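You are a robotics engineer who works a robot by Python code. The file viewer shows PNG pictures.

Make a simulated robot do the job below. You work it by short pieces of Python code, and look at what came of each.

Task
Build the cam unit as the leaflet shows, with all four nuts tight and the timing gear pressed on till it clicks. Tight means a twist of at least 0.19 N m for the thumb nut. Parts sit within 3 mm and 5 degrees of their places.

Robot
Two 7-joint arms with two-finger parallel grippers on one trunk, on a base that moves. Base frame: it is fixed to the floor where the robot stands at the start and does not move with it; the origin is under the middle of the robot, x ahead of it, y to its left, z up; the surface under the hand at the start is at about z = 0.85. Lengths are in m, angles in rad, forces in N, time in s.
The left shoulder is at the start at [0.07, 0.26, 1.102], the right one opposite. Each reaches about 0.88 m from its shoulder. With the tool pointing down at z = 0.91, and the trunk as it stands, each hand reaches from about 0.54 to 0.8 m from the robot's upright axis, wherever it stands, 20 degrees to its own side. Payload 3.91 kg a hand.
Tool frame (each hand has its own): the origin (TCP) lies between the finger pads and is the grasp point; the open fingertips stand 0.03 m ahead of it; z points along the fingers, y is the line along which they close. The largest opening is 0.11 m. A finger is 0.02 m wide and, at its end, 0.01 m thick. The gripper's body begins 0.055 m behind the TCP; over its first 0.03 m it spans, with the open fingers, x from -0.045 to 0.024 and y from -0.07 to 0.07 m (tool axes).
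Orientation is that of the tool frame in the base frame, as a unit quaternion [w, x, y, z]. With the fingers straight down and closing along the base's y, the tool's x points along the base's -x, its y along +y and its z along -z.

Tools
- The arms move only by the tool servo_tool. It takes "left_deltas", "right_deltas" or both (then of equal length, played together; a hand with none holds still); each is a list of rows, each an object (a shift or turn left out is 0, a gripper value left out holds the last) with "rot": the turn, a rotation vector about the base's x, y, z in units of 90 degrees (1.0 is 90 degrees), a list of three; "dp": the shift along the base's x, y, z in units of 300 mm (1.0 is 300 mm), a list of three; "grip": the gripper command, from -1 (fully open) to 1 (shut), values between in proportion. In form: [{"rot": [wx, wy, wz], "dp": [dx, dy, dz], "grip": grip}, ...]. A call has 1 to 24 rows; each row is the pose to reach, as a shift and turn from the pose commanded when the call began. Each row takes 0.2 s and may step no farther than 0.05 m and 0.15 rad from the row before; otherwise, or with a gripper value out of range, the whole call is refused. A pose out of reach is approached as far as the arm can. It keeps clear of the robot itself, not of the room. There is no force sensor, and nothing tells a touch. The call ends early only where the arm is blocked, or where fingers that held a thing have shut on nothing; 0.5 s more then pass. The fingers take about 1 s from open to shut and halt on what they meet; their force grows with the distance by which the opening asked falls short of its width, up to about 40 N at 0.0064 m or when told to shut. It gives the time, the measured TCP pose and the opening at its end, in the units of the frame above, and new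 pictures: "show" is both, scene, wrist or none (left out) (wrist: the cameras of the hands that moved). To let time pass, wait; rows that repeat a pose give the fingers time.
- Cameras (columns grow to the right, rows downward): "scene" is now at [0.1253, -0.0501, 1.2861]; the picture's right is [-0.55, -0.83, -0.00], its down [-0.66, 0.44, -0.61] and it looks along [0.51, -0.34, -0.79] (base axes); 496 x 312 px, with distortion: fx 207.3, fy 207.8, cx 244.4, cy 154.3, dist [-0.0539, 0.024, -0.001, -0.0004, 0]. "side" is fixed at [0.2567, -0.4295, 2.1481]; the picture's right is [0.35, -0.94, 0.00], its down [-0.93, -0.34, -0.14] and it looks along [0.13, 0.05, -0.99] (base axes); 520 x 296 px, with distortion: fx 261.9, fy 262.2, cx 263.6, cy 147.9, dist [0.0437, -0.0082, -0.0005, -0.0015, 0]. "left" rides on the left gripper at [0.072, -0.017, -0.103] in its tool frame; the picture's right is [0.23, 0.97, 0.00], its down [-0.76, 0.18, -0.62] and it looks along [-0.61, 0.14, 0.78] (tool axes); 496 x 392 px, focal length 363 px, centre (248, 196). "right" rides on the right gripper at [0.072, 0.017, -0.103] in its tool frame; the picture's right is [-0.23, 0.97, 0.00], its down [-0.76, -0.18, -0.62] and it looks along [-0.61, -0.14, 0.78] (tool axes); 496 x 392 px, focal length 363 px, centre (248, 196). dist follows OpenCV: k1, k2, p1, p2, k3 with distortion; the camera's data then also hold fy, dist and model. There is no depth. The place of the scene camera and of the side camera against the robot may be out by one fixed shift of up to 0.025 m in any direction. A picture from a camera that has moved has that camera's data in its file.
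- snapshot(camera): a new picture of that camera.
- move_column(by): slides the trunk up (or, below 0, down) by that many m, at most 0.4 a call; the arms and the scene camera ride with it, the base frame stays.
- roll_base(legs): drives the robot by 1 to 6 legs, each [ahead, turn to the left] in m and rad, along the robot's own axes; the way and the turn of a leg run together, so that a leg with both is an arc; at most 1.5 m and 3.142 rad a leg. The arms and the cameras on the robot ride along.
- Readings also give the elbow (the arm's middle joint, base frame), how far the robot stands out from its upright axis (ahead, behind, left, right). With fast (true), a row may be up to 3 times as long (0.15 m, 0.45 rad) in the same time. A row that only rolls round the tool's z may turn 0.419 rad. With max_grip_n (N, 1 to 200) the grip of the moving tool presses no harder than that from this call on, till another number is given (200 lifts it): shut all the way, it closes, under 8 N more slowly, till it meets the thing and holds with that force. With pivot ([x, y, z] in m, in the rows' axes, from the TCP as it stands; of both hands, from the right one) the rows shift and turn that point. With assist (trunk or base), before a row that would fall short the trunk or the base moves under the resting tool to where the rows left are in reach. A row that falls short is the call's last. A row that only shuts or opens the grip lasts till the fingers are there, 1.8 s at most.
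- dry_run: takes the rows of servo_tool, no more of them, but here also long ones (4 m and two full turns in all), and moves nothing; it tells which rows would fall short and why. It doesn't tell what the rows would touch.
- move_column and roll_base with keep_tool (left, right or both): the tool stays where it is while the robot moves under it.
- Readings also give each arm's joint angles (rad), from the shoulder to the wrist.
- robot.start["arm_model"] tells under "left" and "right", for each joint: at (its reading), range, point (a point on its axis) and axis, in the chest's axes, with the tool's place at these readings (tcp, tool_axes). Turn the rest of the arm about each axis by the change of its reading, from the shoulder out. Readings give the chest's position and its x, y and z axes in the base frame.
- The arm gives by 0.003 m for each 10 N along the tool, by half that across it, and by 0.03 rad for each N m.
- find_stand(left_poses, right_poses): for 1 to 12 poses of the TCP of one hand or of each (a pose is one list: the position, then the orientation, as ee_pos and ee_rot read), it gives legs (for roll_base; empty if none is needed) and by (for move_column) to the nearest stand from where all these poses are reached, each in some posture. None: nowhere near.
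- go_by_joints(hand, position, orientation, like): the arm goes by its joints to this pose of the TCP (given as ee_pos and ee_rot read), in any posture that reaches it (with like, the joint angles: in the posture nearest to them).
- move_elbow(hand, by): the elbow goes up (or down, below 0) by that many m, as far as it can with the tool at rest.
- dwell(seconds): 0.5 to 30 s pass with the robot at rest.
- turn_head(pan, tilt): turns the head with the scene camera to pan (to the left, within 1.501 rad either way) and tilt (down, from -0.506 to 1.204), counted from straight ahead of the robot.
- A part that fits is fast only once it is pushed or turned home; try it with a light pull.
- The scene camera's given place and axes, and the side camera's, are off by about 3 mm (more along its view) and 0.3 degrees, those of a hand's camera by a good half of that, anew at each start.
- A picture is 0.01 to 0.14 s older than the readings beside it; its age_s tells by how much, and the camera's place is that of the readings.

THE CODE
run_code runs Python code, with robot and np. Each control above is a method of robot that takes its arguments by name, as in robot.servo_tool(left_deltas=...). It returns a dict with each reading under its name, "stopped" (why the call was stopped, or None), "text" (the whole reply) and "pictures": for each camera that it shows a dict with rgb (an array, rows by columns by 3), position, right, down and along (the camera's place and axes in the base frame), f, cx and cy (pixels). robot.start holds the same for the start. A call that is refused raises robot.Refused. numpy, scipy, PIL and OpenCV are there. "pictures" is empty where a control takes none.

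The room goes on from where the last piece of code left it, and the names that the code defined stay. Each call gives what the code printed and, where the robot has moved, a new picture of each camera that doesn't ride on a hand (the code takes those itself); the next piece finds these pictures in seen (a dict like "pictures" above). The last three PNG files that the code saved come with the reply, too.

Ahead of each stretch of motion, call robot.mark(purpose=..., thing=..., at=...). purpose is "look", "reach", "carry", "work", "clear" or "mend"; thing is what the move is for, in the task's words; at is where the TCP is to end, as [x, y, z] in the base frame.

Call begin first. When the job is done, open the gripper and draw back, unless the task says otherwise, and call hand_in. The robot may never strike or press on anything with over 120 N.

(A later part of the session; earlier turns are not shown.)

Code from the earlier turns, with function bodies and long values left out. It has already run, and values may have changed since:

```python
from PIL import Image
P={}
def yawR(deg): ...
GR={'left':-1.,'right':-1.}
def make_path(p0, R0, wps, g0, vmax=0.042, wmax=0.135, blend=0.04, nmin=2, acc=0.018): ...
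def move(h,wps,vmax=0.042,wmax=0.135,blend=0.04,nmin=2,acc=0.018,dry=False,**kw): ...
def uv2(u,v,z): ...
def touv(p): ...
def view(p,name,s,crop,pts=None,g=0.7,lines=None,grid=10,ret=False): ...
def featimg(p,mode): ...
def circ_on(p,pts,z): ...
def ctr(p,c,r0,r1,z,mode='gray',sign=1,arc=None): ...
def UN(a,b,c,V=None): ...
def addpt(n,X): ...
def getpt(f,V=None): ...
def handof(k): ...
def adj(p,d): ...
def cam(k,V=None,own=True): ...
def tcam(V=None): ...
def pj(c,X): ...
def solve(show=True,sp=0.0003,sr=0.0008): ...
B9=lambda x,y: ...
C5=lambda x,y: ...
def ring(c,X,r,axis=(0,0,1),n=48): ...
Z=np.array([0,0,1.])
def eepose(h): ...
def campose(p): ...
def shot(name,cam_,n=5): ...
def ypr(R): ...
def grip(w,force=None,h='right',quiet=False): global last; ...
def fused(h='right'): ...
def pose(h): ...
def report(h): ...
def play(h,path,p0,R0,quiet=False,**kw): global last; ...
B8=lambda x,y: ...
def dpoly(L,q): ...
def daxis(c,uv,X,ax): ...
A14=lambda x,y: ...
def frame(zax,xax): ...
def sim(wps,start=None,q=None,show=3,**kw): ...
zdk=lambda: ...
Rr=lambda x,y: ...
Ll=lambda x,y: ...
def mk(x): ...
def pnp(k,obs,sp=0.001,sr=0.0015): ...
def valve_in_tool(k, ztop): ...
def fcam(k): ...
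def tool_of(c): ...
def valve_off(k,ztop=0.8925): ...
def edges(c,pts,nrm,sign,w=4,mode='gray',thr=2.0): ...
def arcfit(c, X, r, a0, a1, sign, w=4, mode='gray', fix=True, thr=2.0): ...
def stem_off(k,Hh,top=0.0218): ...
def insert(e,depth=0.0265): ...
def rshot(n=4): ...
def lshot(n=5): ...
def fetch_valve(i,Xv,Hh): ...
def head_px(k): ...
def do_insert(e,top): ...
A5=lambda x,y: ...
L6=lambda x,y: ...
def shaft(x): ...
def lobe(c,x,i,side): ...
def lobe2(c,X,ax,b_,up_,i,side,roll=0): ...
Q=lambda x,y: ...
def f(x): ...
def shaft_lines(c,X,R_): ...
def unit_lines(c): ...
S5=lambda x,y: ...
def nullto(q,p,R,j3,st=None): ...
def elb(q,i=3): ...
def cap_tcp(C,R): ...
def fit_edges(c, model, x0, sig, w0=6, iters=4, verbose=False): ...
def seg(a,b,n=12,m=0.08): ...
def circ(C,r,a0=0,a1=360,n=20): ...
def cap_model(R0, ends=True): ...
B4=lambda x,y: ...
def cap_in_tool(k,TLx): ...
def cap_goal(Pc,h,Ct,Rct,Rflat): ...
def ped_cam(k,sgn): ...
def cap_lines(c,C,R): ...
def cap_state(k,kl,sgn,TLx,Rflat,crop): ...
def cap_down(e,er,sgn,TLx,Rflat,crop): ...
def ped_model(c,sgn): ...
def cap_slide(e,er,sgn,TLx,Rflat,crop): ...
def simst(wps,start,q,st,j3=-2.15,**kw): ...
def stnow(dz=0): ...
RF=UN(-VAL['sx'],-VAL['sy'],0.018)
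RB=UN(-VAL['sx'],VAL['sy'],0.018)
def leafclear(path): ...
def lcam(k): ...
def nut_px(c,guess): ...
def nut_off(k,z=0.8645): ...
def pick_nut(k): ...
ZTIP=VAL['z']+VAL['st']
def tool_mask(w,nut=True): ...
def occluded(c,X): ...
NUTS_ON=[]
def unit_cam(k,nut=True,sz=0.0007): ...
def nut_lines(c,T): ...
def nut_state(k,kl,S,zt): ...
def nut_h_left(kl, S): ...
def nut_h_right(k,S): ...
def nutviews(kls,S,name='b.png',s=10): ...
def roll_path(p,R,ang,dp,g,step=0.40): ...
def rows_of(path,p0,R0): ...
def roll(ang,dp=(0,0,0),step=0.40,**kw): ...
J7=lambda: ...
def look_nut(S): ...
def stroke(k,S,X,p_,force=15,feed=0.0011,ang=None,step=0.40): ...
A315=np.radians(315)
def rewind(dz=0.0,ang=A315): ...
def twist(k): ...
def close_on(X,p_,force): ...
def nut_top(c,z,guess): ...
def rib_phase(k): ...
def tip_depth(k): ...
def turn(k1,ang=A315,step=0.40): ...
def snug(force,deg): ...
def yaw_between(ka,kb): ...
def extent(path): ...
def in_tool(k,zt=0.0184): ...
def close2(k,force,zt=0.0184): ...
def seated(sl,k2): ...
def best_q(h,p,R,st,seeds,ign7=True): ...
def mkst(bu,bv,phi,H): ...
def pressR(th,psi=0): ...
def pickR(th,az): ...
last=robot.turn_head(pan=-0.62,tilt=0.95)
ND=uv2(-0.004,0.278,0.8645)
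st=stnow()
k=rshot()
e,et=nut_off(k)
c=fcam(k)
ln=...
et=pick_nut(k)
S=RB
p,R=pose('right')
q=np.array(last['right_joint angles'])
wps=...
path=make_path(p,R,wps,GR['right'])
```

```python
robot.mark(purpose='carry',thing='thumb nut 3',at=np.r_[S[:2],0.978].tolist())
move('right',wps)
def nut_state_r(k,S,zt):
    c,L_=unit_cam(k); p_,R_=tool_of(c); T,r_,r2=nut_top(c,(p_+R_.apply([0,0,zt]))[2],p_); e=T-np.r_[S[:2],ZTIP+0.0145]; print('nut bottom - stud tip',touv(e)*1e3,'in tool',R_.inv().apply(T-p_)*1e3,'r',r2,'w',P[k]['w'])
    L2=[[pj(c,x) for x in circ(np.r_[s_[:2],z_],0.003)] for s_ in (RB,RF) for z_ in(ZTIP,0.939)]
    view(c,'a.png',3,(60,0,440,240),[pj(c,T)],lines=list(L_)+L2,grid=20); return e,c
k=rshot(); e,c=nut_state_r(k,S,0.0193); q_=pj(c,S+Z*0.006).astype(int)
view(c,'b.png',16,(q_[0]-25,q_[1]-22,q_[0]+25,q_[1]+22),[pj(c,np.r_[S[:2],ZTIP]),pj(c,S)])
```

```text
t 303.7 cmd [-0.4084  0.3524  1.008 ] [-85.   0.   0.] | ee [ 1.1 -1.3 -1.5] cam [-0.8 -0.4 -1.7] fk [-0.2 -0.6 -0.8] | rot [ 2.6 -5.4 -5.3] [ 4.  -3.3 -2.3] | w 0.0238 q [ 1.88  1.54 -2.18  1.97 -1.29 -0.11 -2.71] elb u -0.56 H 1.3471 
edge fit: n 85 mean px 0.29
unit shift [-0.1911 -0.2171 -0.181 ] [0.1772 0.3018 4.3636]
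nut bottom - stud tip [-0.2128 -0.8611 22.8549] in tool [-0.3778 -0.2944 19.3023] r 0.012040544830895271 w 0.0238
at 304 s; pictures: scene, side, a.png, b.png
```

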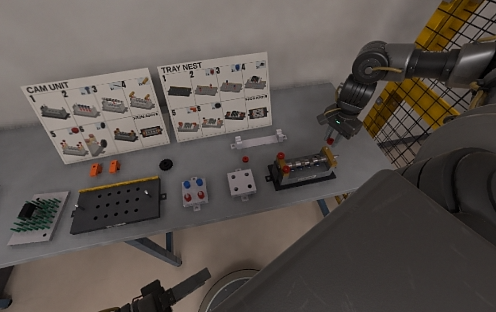

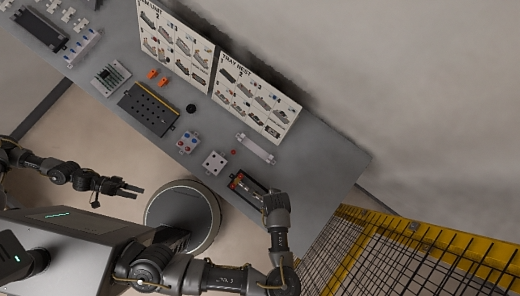

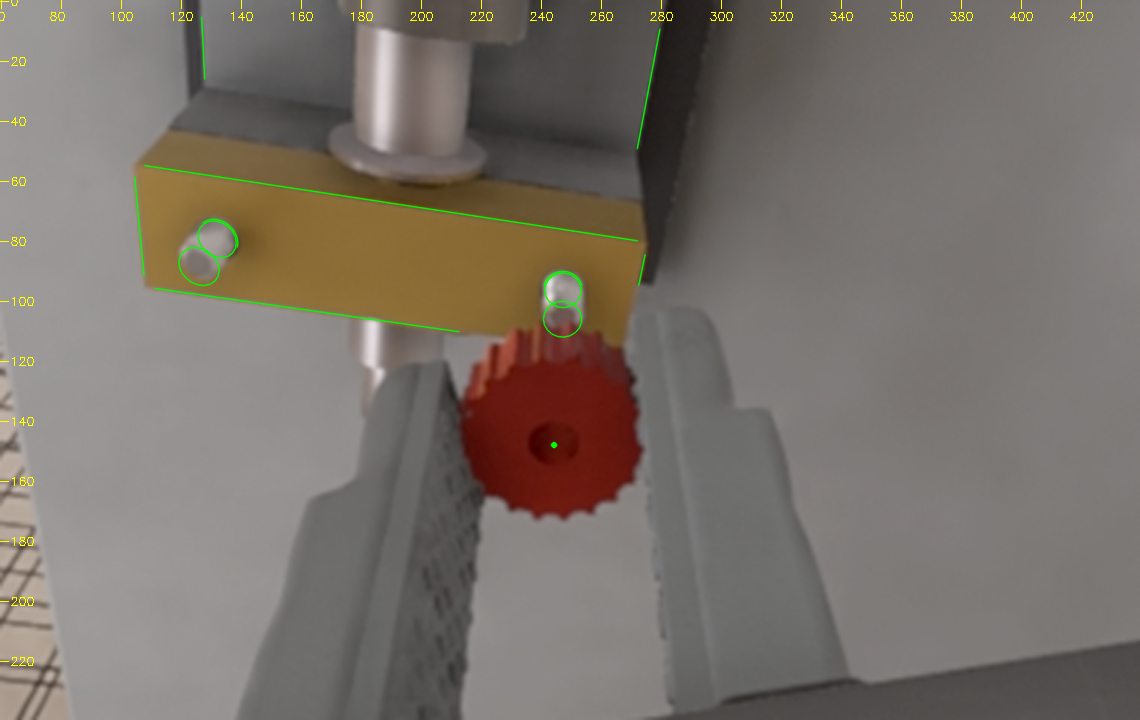

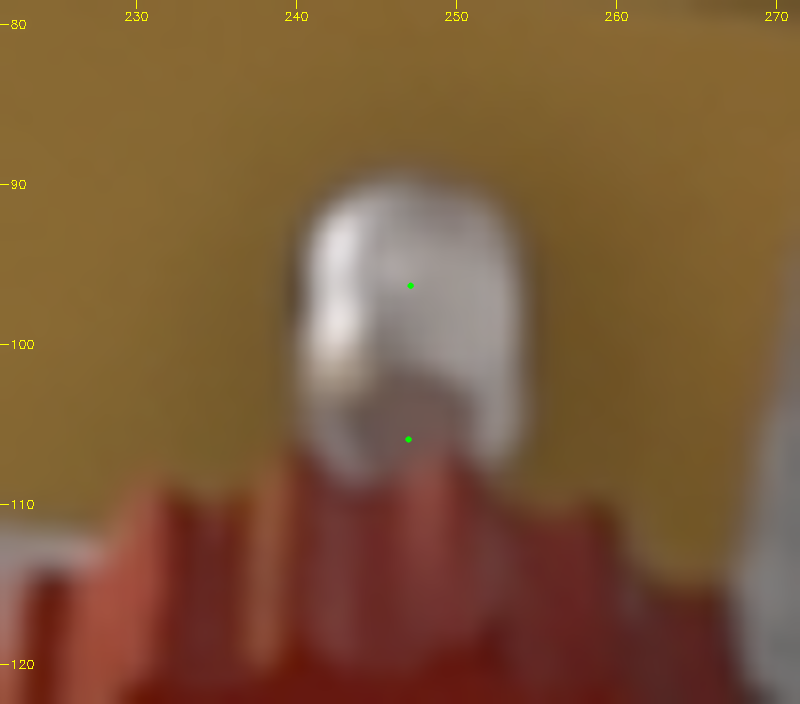

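```python
p,R=pose('right'); move('right',[(p-e+Z*0.002,R)],vmax=0.012,acc=0.005)
k=rshot(); e,c=nut_state_r(k,S,0.0193)
```

```text
t 305.0 cmd [-0.4082  0.3533  0.9871] [-85.   0.   0.] | ee [ 1.   0.4 -0.8] cam [ 0.7  0.1 -0.1] fk [ 0.8 -0.3  0.2] | rot [ 1.7 -3.6 -5.3] [ 0.6 -1.9 -3.9] | w 0.0238 q [ 1.82  1.52 -2.21  1.94 -1.21 -0.13 -2.72] elb u -0.55 H 1.3471 
edge fit: n 69 mean px 0.19
unit shift [-0.5973  0.7389 -0.1105] [0.2492 0.2544 1.246 ]
nut bottom - stud tip [1.2401 0.1918 3.0518] in tool [-0.309  -0.2955 19.3012] r 0.012107591449253398 w 0.0238
at 305 s; pictures: scene, side, a.png
```

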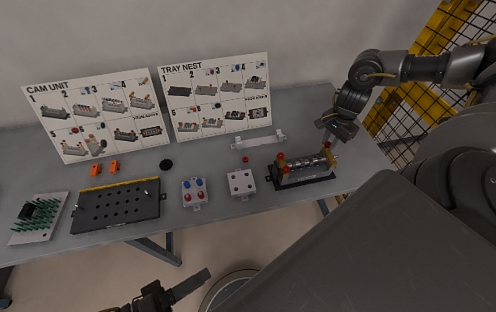

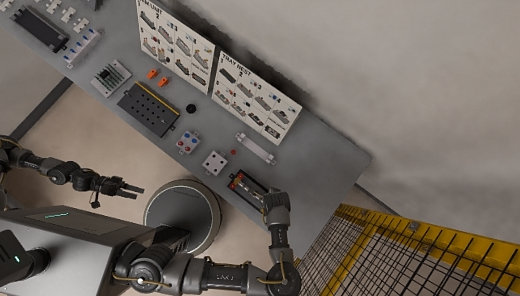

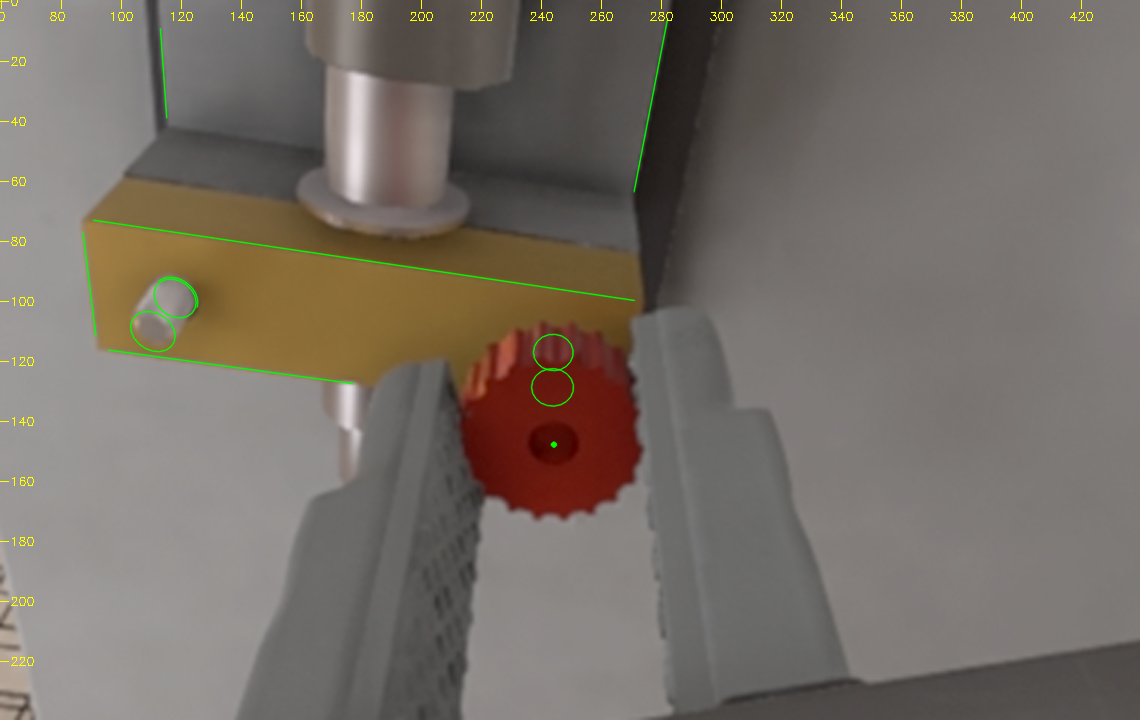

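```python
p,R=pose('right'); d=uv2(-0.0011,-0.0002,0); move('right',[(p+d-Z*0.002,R),(p+d-Z*0.0093,R)],vmax=0.003,acc=0.003,blend=0.001)
k0=k; k=rshot(); e,c=nut_state_r(k,S,0.0193); nut_h_right(k,S)
Image.fromarray(np.hstack([view(P[k_],'',6,(190,80,300,200),[pj(tcam(),[0,0,0.0185])],ret=True) for k_ in(k0,k)])).save('b.png')
```

```text
t 306.1 cmd [-0.4093  0.3531  0.9778] [-85.   0.   0.] | ee [ 1.5 -1.3 -1.3] cam [-0.6  0.2 -0.1] fk [0.7 0.  0.1] | rot [ 1.7 -3.6 -5.3] [ 0.2 -3.5 -2.7] | w 0.024 q [ 1.8   1.51 -2.22  1.92 -1.17 -0.13 -2.74] elb u -0.55 H 1.3472 
edge fit: n 61 mean px 0.17
unit shift [-0.9498 -0.2873 -0.1345] [0.1894 0.2686 1.2667]
nut bottom - stud tip [ 0.5778  0.0445 -6.4625] in tool [ 0.2315 -0.262  19.2997] r 0.01189425840671292 w 0.024
edge fit: n 61 mean px 0.17
unit shift [-0.9498 -0.2873 -0.1345] [0.1894 0.2686 1.2667]
top over cap 18.0 miss [0.02 0.12] tcp off [ 0.53  0.38 38.22] nut in tool [-0.31 -0.4  20.25] px [243.9 146.5]
at 306 s; pictures: scene, side, a.png, b.png
```

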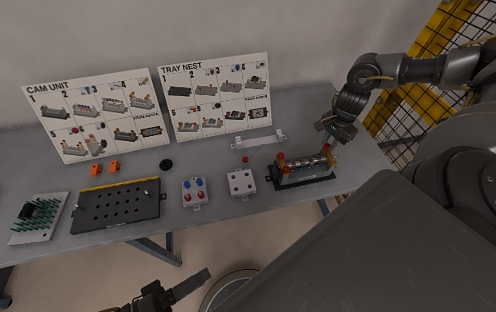

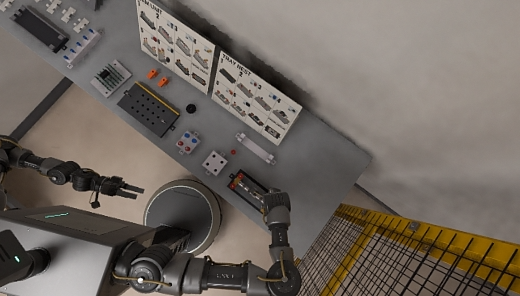

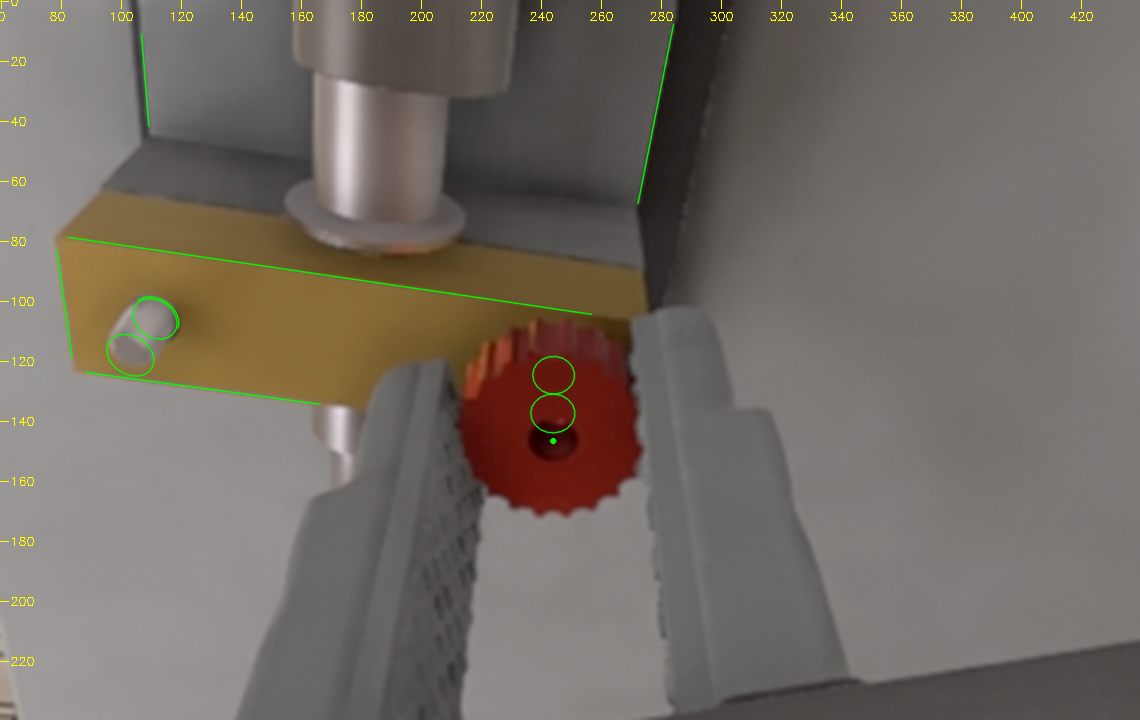

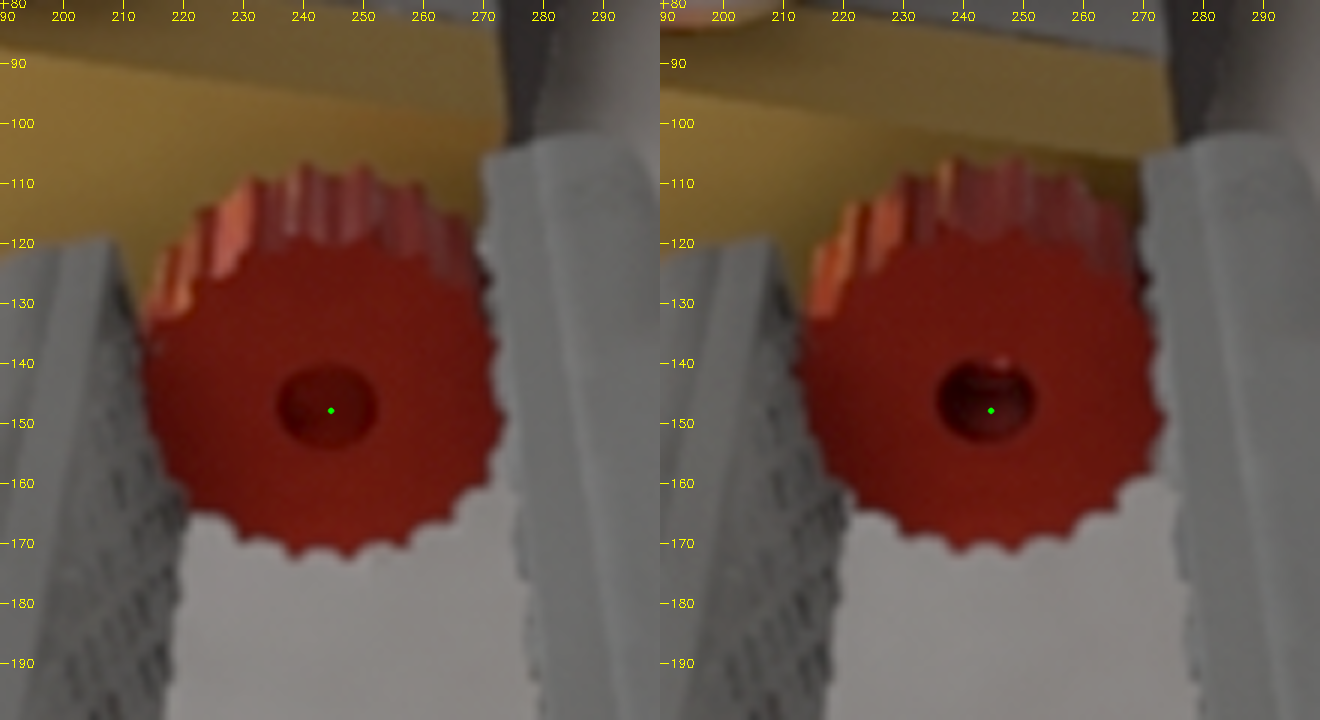

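```python
robot.mark(purpose='work',thing='thumb nut 3',at=np.r_[S[:2],0.973].tolist())
k1=k; roll(A315,uv2(0,0,-0.0018))
k2=rshot(); print('ribs',[ (rib_phase(k_),P[k_]['w']) for k_ in (k0,k1,k2)],'lag',twist(k2),'depth',tip_depth(k1),tip_depth(k2)); nut_h_right(k2,S)
Image.fromarray(np.hstack([view(P[k_],'',6,(190,80,300,200),[pj(tcam(),[0,0,0.0185])],ret=True) for k_ in(k1,k2)])).save('a.png')
```

```text
t 309.6 cmd [-0.4093  0.3531  0.976 ] [-40.   0.   0.] | ee [ 1.4 -1.7  0.5] cam [ 0.2 -0.8 -1.1] fk [ 1.  -0.2 -0.4] | rot [-5.9 -2.3 -6.1] [-3.7 -2.5 -6.5] | w 0.0225 q [ 1.63  1.51 -2.06  1.92 -1.17 -0.14  2.76] elb u -0.55 H 1.3478 
ribs [(6.2, 0.0238), (4.3, 0.024), (-4.76, 0.0225)] lag [-6.1, -6.5] depth 8.43 6.7
edge fit: n 55 mean px 0.24
unit shift [-0.9959 -0.6716 -1.3678] [-0.0211  1.4644  0.8889]
top over cap 17.9 miss [0.35 0.27] tcp off [ 0.9   0.03 38.04] nut in tool [-0.32 -0.42 20.14] px [243.9 146.7]
at 310 s; pictures: scene, side, a.png
```

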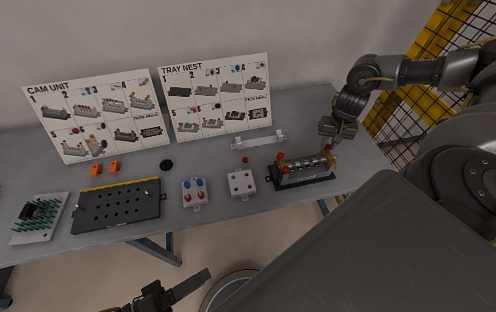

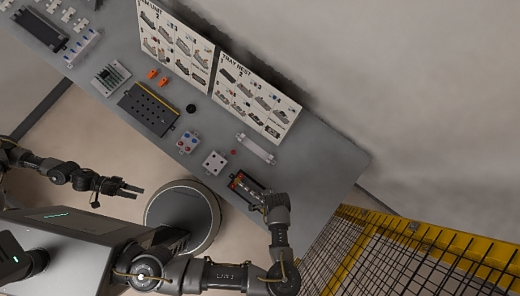

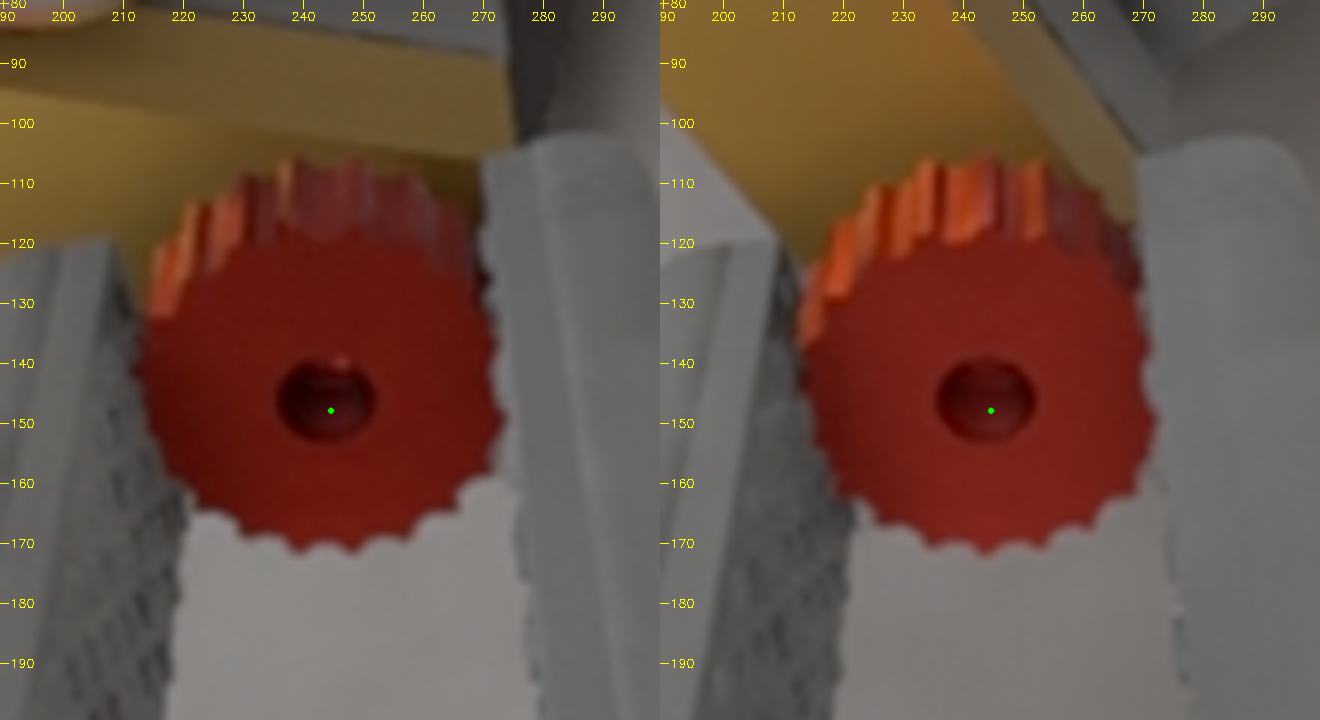

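```python
def run_down(S,n=3,zt=0.0193):
    rewind(dz=0.0003); k=rshot(); nut_h_right(k,S); ks=[k]
    for i in range(n):
        assert np.hypot(*in_tool(k,zt)[:2])<0.003
        k1=close2(k,15,zt); sl,k2=turn(k1)
        if seated(sl,k2): print('seated?'); ks.append(k2); break
        rewind(); k=rshot(); nut_h_right(k,S); ks.append(k)
    Image.fromarray(np.hstack([view(P[k_],'',4,(200,90,290,190),[pj(tcam(),[0,0,0.0185])],ret=True) for k_ in ks])).save('a.png'); report('right'); return ks[-1]
k=run_down(S)
```

```text
edge fit: n 60 mean px 0.19
unit shift [-0.8109 -0.3582 -0.4507] [0.2356 0.4101 1.4424]
top over cap 17.3 miss [0.02 0.16] tcp off [ 0.3   0.26 36.71] nut in tool [-0.15 -0.22 19.44] px [244.2 147.1]
in tool [-0.1 -0.2 19.3] shut: ribs 4.45 w 0.0227 lag [-1.0, 1.7]
turned 315 rib shift -0.4 w 0.0227 lag mrad [-4.2, 0.7] depth 5.52 J7 2.745 r230
edge fit: n 60 mean px 0.21
unit shift [-0.578  -0.0385  0.9261] [0.3022 0.5084 1.0221]
top over cap 16.6 miss [0.05 0.32] tcp off [ 0.43  0.51 35.28] nut in tool [-0.17 -0.33 18.64] px [244.  148.3]
in tool [-0.6 -0.4 19.3] shut: ribs -4.49 w 0.0225 lag [0.5, 0.5]
turned 315 rib shift -0.5 w 0.0225 lag mrad [-4.2, -4.0] depth 6.25 J7 2.745 r233
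edge fit: n 61 mean px 0.23
unit shift [-0.9701  0.2362  0.1813] [0.2373 0.2908 0.1495]
top over cap 15.3 miss [0.02 0.16] tcp off [ 0.81  0.35 35.04] nut in tool [-0.57 -0.53 19.74] px [243.7 147.8]
in tool [-0.3 -0.5 19.3] shut: ribs 4.7 w 0.0229 lag [-1.0, -0.5]
turned 315 rib shift -0.4 w 0.0229 lag mrad [-6.1, -3.6] depth 5.02 J7 2.733 r236
edge fit: n 61 mean px 0.2
unit shift [-0.5594  0.1002 -0.6453] [0.1716 0.1402 0.794 ]
top over cap 14.5 miss [0.02 0.15] tcp off [ 0.2   0.09 33.55] nut in tool [-0.11 -0.05 19.09] px [244.6 147.4]
t 342.2 cmd [-0.4093  0.3531  0.9737] [-85.   0.   0.] | ee [ 1.6 -1.5 -2.6] cam [-0.6  0.5 -0.9] fk [ 0.6 -2.2 -1.3] | rot [-5.4 -2.6  1.8] [-1.6 -3.7  3.4] | w 0.0336 q [ 0.89  1.51 -1.3   1.9  -1.2  -0.17 -2.77] elb u -0.55 H 1.3538
at 342 s; pictures: scene, side, a.png
```

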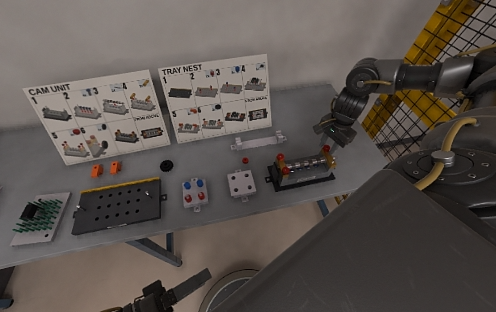

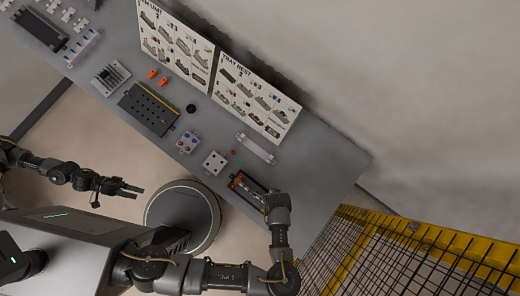

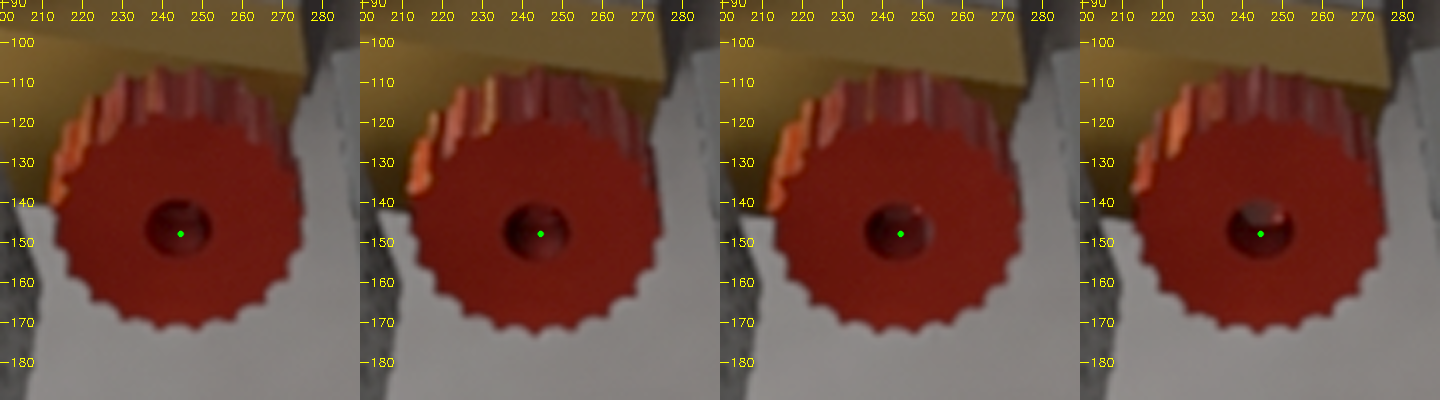

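```python
def finish(k,zt,first=192):
    k1=close2(k,30,zt); sl,k2=turn(k1,np.radians(first)); tot=first; lag=np.mean(twist(k2))
    while lag<11 and tot<300 and abs(sl)<3:
        deg=14 if lag<1 else float(np.clip((13.5-lag)/0.8,3,14))
        sl,k2=turn(k1,np.radians(deg),0.12); tot+=deg; lag=np.mean(twist(k2))
    print('total',tot); return k2
ka=finish(k,0.0193)
```

```text
in tool [-0.2 -0.1 19.3] shut: ribs -4.01 w 0.0222 lag [-1.0, -1.3]
turned 192 rib shift -0.5 w 0.0222 lag mrad [-2.3, 0.5] depth 4.52 J7 0.576 r239
turned 14 rib shift -0.9 w 0.0222 lag mrad [3.9, 4.3] depth 4.47 J7 0.813 r240
turned 12 rib shift -2.7 w 0.0223 lag mrad [11.3, 13.6] depth 4.3 J7 1.009 r241
total 217.75
at 348 s; pictures: scene, side
```

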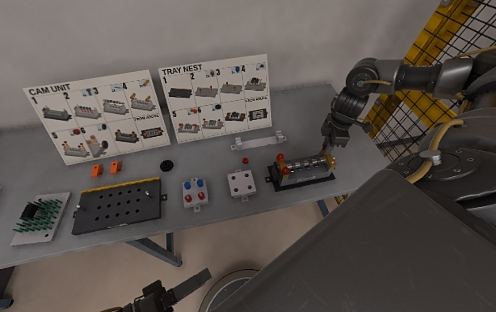

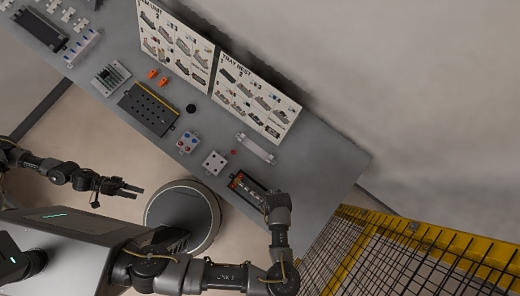

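```python
robot.mark(purpose='clear',thing='thumb nut 3',at=pose('right')[0].tolist())
grip(0.040); kb=rshot(); print(yaw_between(ka,kb), rib_phase(ka), rib_phase(kb), tip_depth(kb)); nut_h_right(kb,S)
view(P[kb],'a.png',3,(60,0,440,240),grid=20)
NC=uv2(-0.1226,0.4233,0.8645)
p,R=pose('right'); q=np.array(last['right_joint angles']); st=stnow(); y0=ypr(R)[0]; print(y0)
wps=[(p+Z*0.045,R),(uv2(-0.24,0.41,1.02),yawR(y0+50)),(NC+Z*0.09,yawR(y0+100)),(NC+Z*0.045,yawR(y0+110))]
s1,q1=simst(wps,(p,R),q,st); path=make_path(p,R,wps,GR['right']); print(leafclear(path))
for a in path: print(touv(a[0]).round(3),end=' ')
s2,q2=simst([(NC+Z*0.0185,s1[1])],s1,q1,st); print(leafclear([(s2[0],s2[1],0)]))
s3,q3=simst([(NC+Z*0.09,yawR(y0+115)),(uv2(-0.20,0.41,1.015),yawR(y0+145)),(uv2(-0.33,0.36,1.015),yawR(y0+180)),(np.r_[RF[:2],1.008],yawR(265))],s2,q2,st)
```

```text
t 348.4 cmd [-0.4093  0.3531  0.9731] [57.2  0.   0. ] | ee [ 0.3  0.5 -1.1] cam [-0.6  2.  -1.1] fk [-0.4 -0.7 -0.2] | rot [2.9 5.6 2.4] [2.5 3.6 3.3] | w 0.0405 q [ 0.75  1.5  -1.14  1.89 -1.21 -0.16  1.02] elb u -0.55 H 1.3551 
[8.9, 10.3] -6.7 -7.23 4.47
edge fit: n 90 mean px 0.15
unit shift [0.1103 1.1127 0.1491] [0.3035 0.1523 3.7388]
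top over cap 15.8 miss [ 0.12 -0.23] tcp off [-1.11  0.79 32.83] nut in tool [-0.86  1.26 17.  ] px [248.4 151.2]
57.25
n 18 err 0.0 marg [1.43 1.04 0.56 0.55 0.01 1.86 1.95] elb u min -0.557 q [ 1.42  0.7  -2.    1.61 -1.04 -0.14 -0.35] elb [-0.31  0.37  1.3 ] J5 [-0.13  0.43  1.18] J6 [-0.12  0.42  1.1 ]
0.11
[-0.409  0.353  0.987] [-0.406  0.354  1.012] [-0.385  0.361  1.018] [-0.36   0.37   1.019] [-0.335  0.378  1.019] [-0.31   0.387  1.019] [-0.285  0.395  1.02 ] [-0.26   0.403  1.02 ] [-0.238  0.409  1.016] [-0.219  0.412  1.008] [-0.202  0.414  0.999] [-0.185  0.416  0.989] [-0.167  0.418  0.979] [-0.15  0.42  0.97] [-0.133  0.422  0.96 ] [-0.123  0.423  0.94 ] [-0.123  0.423  0.918] [-0.123  0.423  0.91 ] n 3 err 0.0001 marg [1.56 1.08 0.55 0.91 0.43 1.86 2.62] elb u min -0.313 q [ 1.37  0.68 -2.01  1.55 -1.   -0.15 -0.38] elb [-0.31  0.36  1.28] J5 [-0.13  0.43  1.15] J6 [-0.12  0.42  1.07]
0.098
n 16 err 0.0 marg [1.21 0.92 0.47 0.37 0.17 1.82 0.52] elb u min -0.576 q [ 1.72  1.65 -2.04  2.14 -1.3  -0.18 -2.48] elb [-0.58  0.15  1.34] J5 [-0.42  0.31  1.27] J6 [-0.41  0.3   1.2 ]
at 348 s; pictures: scene, side, a.png
```

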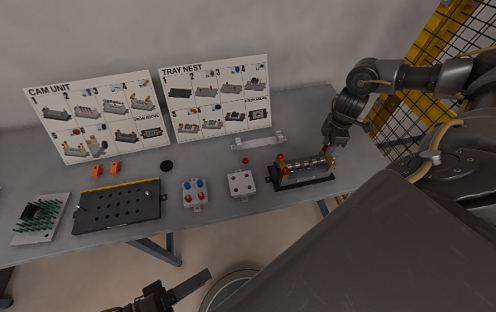

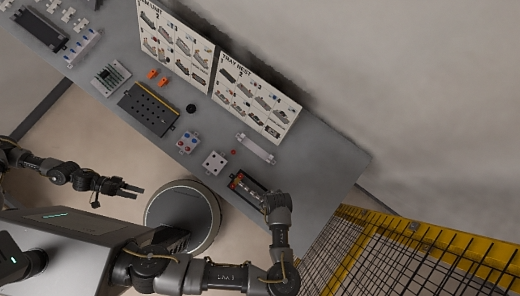

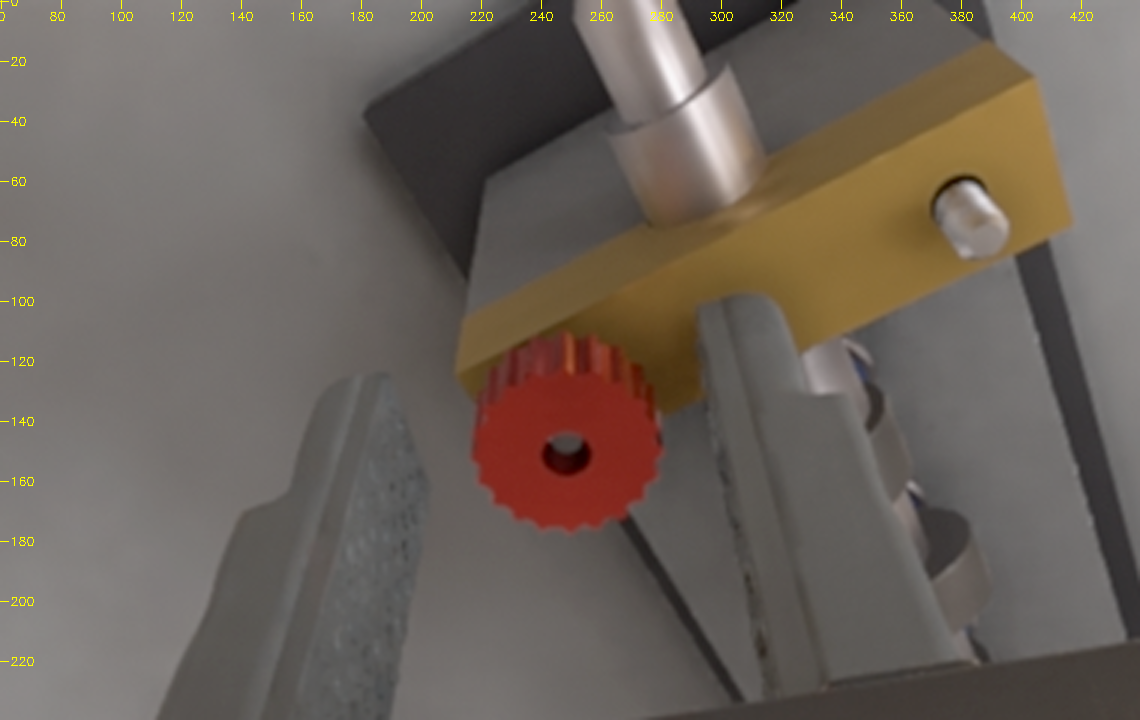

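```python
NUTS_ON.append((-1,1)); k_nose1=kb
wps=[(p+Z*0.03,R),(uv2(-0.24,0.425,0.995),yawR(y0+55)),(NC+Z*0.08,yawR(y0+100)),(NC+Z*0.045,yawR(y0+110))]
s1,q1=simst(wps,(p,R),q,st,blend=0.015); d=move('right',wps,dry=True,blend=0.015)
assert 'short' not in d['text'].lower() or 'no row' in d['text'].lower()
robot.mark(purpose='reach',thing='thumb nut 4',at=(NC+Z*0.0185).tolist())
move('right',wps,blend=0.015)
k=rshot(); e,et=nut_off(k); c=fcam(k); p,R=pose('right')
ln=[[pj(c,p+e+R.apply([x_,sg*y_,0])-Z*0.0115) for x_,y_ in((-.01,.018),(.01,.018),(.01,.032),(-.01,.032),(-.01,.018))] for sg in(1,-1)]
view(c,'a.png',2,(0,0,496,392),[pj(c,NC)],lines=ln,grid=50)
```

```text
n 17 err 0.0001 marg [1.53 1.05 0.65 0.58 0.02 1.83 1.96] elb u min -0.556 q [ 1.37  0.72 -1.92  1.61 -1.1  -0.16 -0.37] elb [-0.32  0.36  1.29] J5 [-0.13  0.44  1.18] J6 [-0.12  0.42  1.1 ]
17 rows; every row is in reach
t 352.2 cmd [-0.1226  0.4233  0.9095] [167.2   0.    0. ] | ee [ 0.2 -0.3  0.1] cam [-0.3 -0.1  0. ] fk [ 2.4 -0.4  1.3] | rot [-0.7 -3.9 -3.9] [-0.7 -2.9 -2. ] | w 0.0405 q [ 1.36  0.72 -1.89  1.61 -1.12 -0.18 -0.37] elb u -0.32 H 1.3551 
nut r 3.15 12.28 off [  0.3036  -0.0099 -45.0587] tool [-0.0082 -0.4508 45.0574]
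at 352 s; pictures: scene, side, a.png
```

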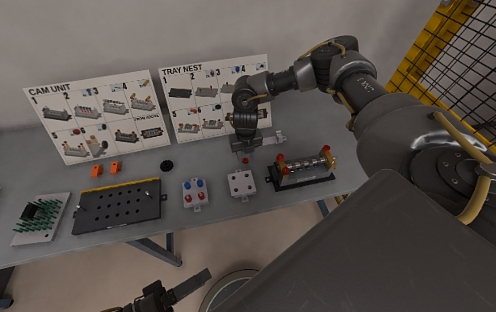

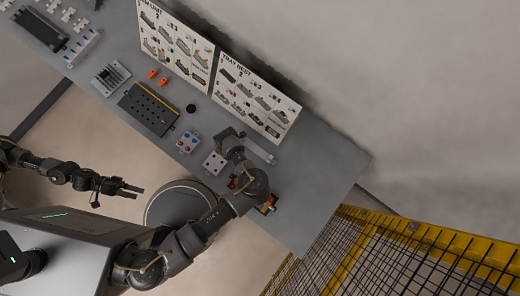

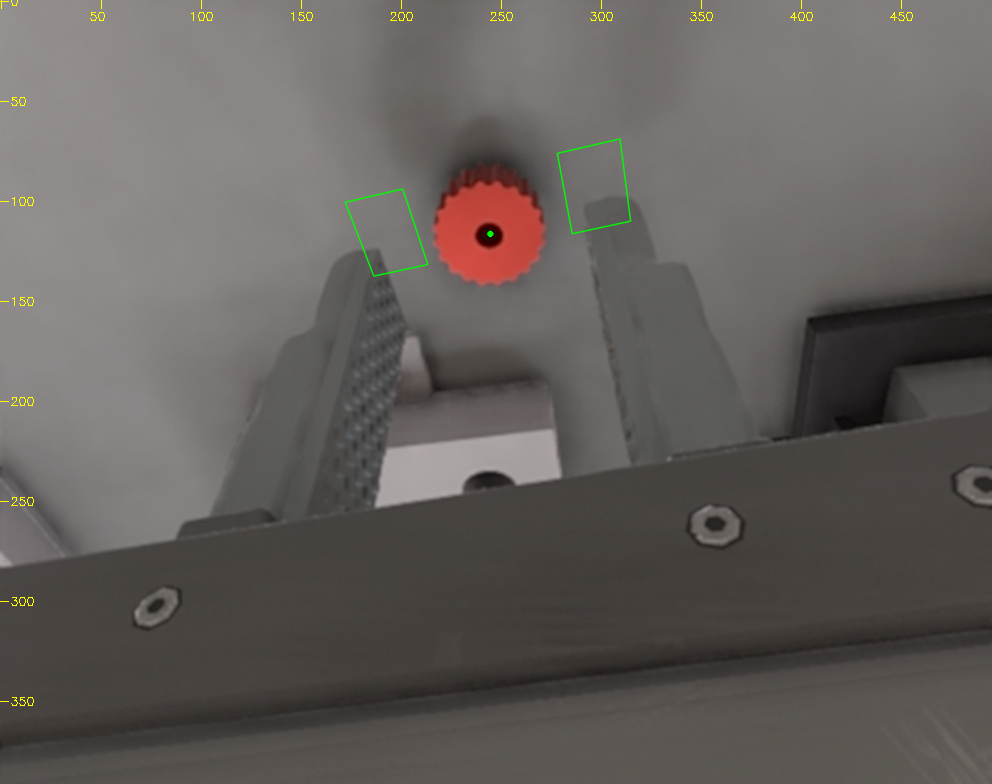

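```python
p,R=pose('right'); move('right',[(p+e*[0.9,0.9,0]-Z*0.010,R,0.036),(p+e+Z*0.0187,R)],vmax=0.012,acc=0.005,blend=0.005)
k1=rshot(); e,et=nut_off(k1); assert abs(et[0])<0.0015 and abs(et[2]-0.0185)<0.0022
grip(None,15); k2=rshot(); e,et=nut_off(k2); assert 0.022<last['right_width']<0.027
Image.fromarray(np.hstack([view(P[k_],'',6,(190,80,300,200),[pj(tcam(),[0,0,0.0185])],ret=True) for k_ in(k1,k2)])).save('a.png')
S=RF; p,R=pose('right'); q=np.array(last['right_joint angles'])
wps=[(p+Z*0.055,R),(uv2(-0.17,0.425,1.005),yawR(195)),(uv2(-0.30,0.38,1.012),yawR(235)),(np.r_[S[:2],1.008],yawR(279))]
simst(wps,(p,R),q,stnow(),wmax=0.145); path=make_path(p,R,wps,GR['right'],wmax=0.145); print(leafclear(path))
for a in path: print(touv(a[0]).round(3),end=' ')
```

```text
t 353.6 cmd [-0.1223  0.4233  0.8831] [167.2   0.    0. ] | ee [ 1.1  0.2 -1.3] cam [-0.4  0.2 -0.5] fk [ 1.  -1.2 -0.4] | rot [-0.7 -3.9 -3.9] [-1.6 -1.8 -4.3] | w 0.0364 q [ 1.31  0.7  -1.9   1.54 -1.07 -0.19 -0.41] elb u -0.31 H 1.355 
nut r 3.15 12.29 off [  0.3865  -0.0759 -17.7322] tool [-0.0676 -0.4368 17.7311]
t 355.6 cmd [-0.1223  0.4233  0.8831] [167.2   0.    0. ] | ee [ 1.3 -0.1 -0.9] cam [-0.2 -0.2 -0.1] fk [ 1.2 -1.6 -0.3] | rot [-0.7 -3.9 -3.9] [-1.3 -2.  -4.5] | w 0.0228 q [ 1.31  0.7  -1.9   1.55 -1.07 -0.19 -0.41] elb u -0.31 H 1.355 
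nut r 3.15 11.59 off [  0.1765   0.2967 -18.1408] tool [ 0.2919 -0.2037 18.1406]
n 17 err 0.0001 marg [1.22 0.91 0.47 0.37 0.17 1.82 0.27] elb u min -0.576 q [ 1.71  1.65 -2.04  2.14 -1.3  -0.18 -2.73] elb [-0.58  0.15  1.34] J5 [-0.42  0.31  1.27] J6 [-0.41  0.3   1.2 ]
0.105
[-0.122  0.423  0.897] [-0.123  0.423  0.927] [-0.133  0.424  0.953] [-0.147  0.424  0.973] [-0.162  0.424  0.992] [-0.181  0.421  1.004] [-0.206  0.412  1.007] [-0.233  0.403  1.008] [-0.259  0.394  1.01 ] [-0.285  0.385  1.011] [-0.309  0.372  1.012] [-0.329  0.357  1.011] [-0.349  0.342  1.01 ] [-0.369  0.327  1.009] [-0.389  0.311  1.009] [-0.403  0.301  1.008] [-0.408  0.297  1.008]
at 356 s; pictures: scene, side, a.png
```

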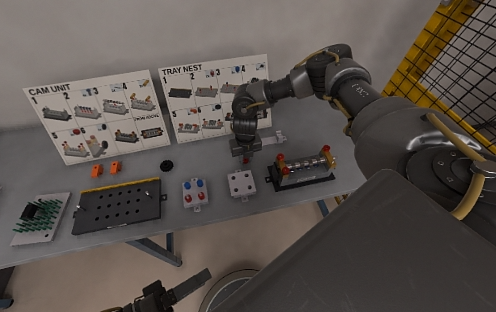

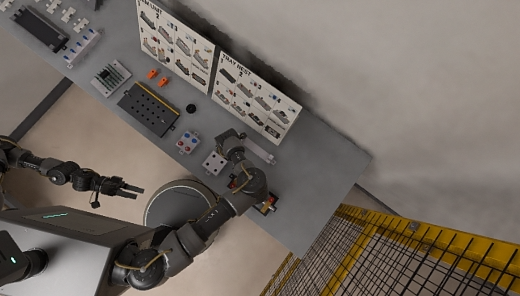

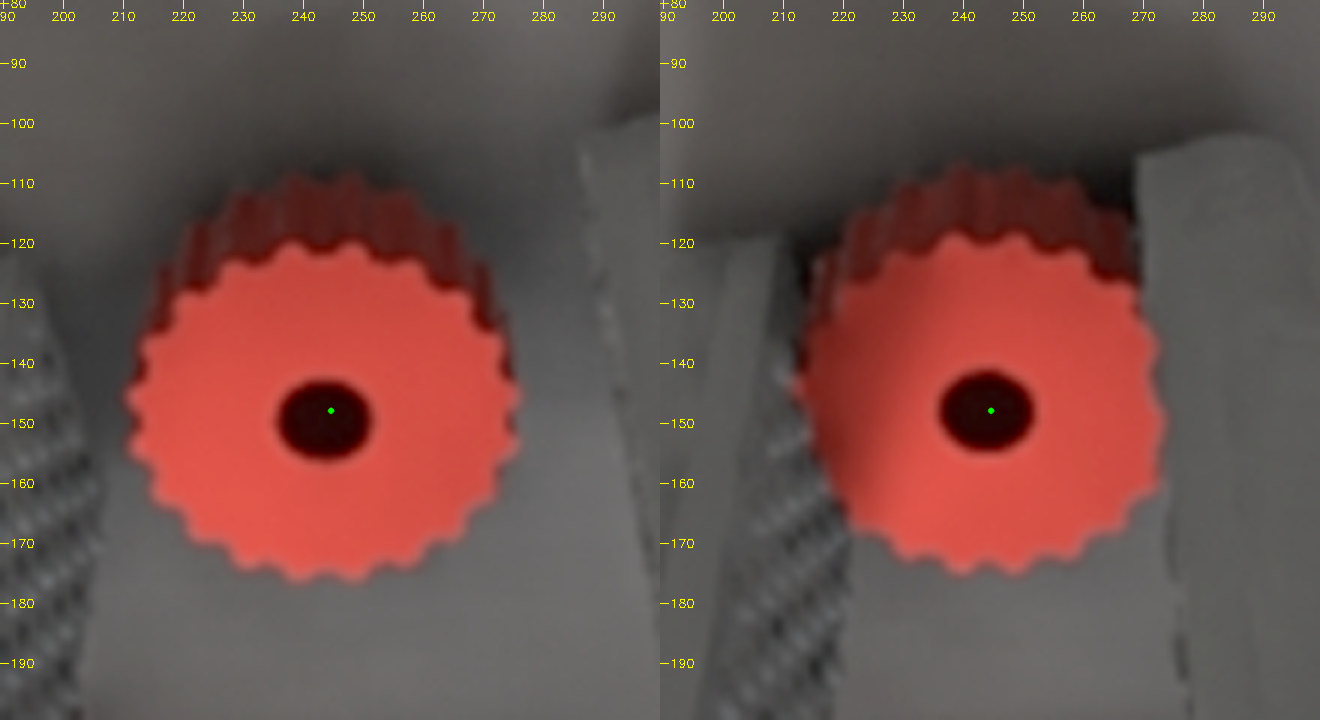

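```python
robot.mark(purpose='carry',thing='thumb nut 4',at=np.r_[S[:2],0.977].tolist())
tg=S+uv2(-0.0005,0.0005,0)
wps=wps[:3]+[(np.r_[tg[:2],1.008],yawR(276)),(np.r_[tg[:2],0.9875],yawR(279))]
move('right',wps,wmax=0.145)
k=rshot(); e,c=nut_state_r(k,S,0.0183)
```

```text
t 360.2 cmd [-0.4087  0.2971  0.9875] [-81.   0.   0.] | ee [ 0.8 -0.5 -0.1] cam [-0.5  0.2  0.6] fk [-0.3 -2.1 -1.2] | rot [-1.  -2.6 -1.4] [-3.2 -2.4  0.9] | w 0.0228 q [ 1.56  1.63 -1.98  2.12 -1.2  -0.22 -2.74] elb u -0.57 H 1.3526 
edge fit: n 38 mean px 0.32
unit shift [-0.6994  0.2462  1.7886] [0.3202 1.4799 4.8582]
nut bottom - stud tip [-0.0282  0.0122  3.2505] in tool [-0.2581 -0.2454 18.3004] r 0.011799032376200636 w 0.0228
at 360 s; pictures: scene, side, a.png
```

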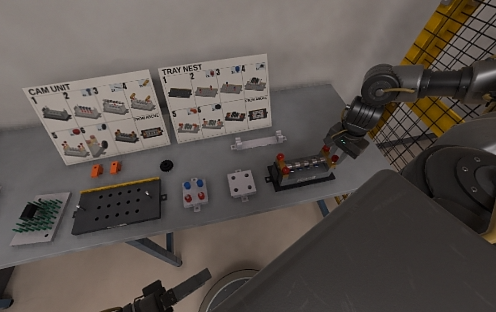

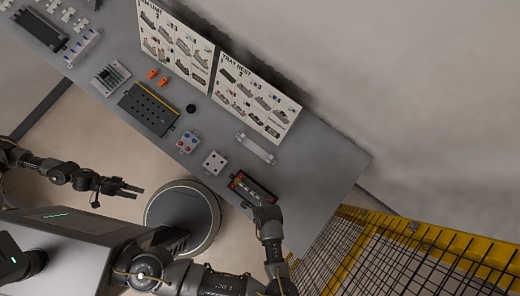

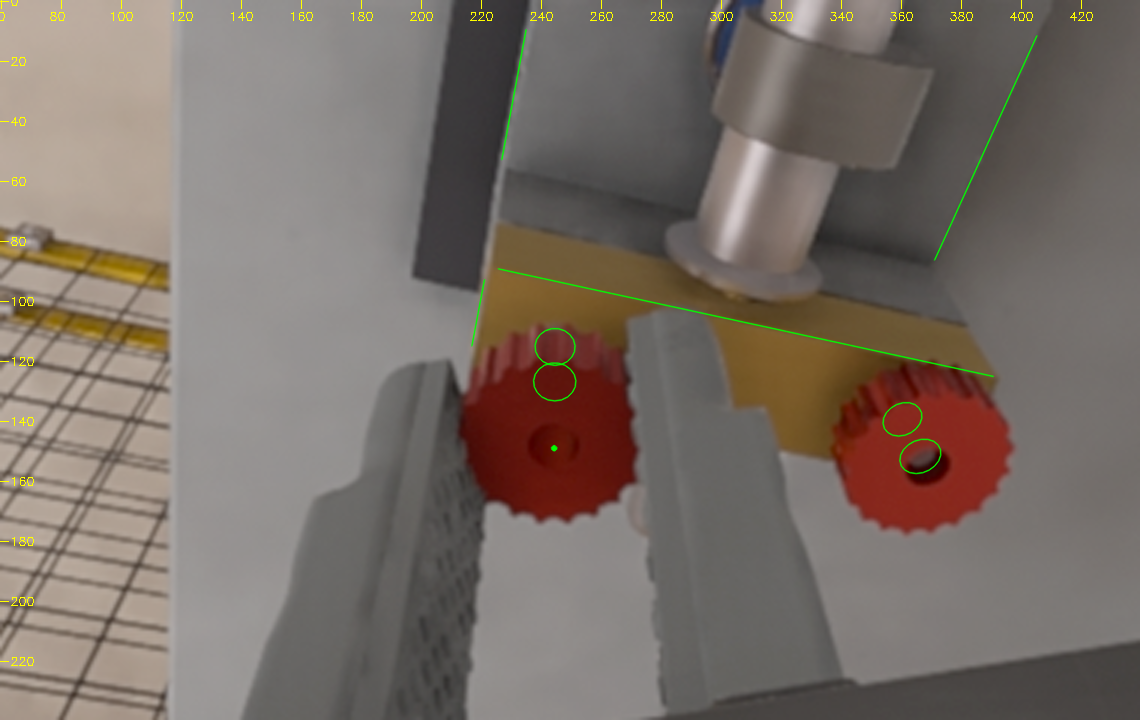

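```python
p,R=pose('right'); d=uv2(0.0002,0,0); move('right',[(p+d-Z*0.0105,R)],vmax=0.003,acc=0.003)
k0=k; k=rshot(); e,c=nut_state_r(k,S,0.0183); nut_h_right(k,S)
Image.fromarray(np.hstack([view(P[k_],'',6,(190,80,300,200),[pj(tcam(),[0,0,0.0185])],ret=True) for k_ in(k0,k)])).save('b.png')
```

```text
t 361.5 cmd [-0.4085  0.2971  0.977 ] [-81.   0.   0.] | ee [ 0.1  0.5 -1.1] cam [-1.  -0.1  0. ] fk [-0.1 -1.2 -1.4] | rot [-0.2 -4.5 -1.4] [-1.2 -2.5 -1.7] | w 0.0228 q [ 1.53  1.61 -2.    2.1  -1.16 -0.23 -2.76] elb u -0.57 H 1.3526 
edge fit: n 30 mean px 0.3
unit shift [-1.1914 -0.0193  1.0492] [0.3297 0.8265 1.276 ]
nut bottom - stud tip [ 0.1667  0.6182 -7.3235] in tool [-0.1327 -0.1677 18.3005] r 0.011969855777884805 w 0.0228
edge fit: n 30 mean px 0.3
unit shift [-1.1914 -0.0193  1.0492] [0.3297 0.8265 1.276 ]
top over cap 18.0 miss [0.13 0.63] tcp off [ 0.42  0.68 36.36] nut in tool [-0.17 -0.17 18.32] px [244.3 148.7]
at 361 s; pictures: scene, side, a.png, b.png
```

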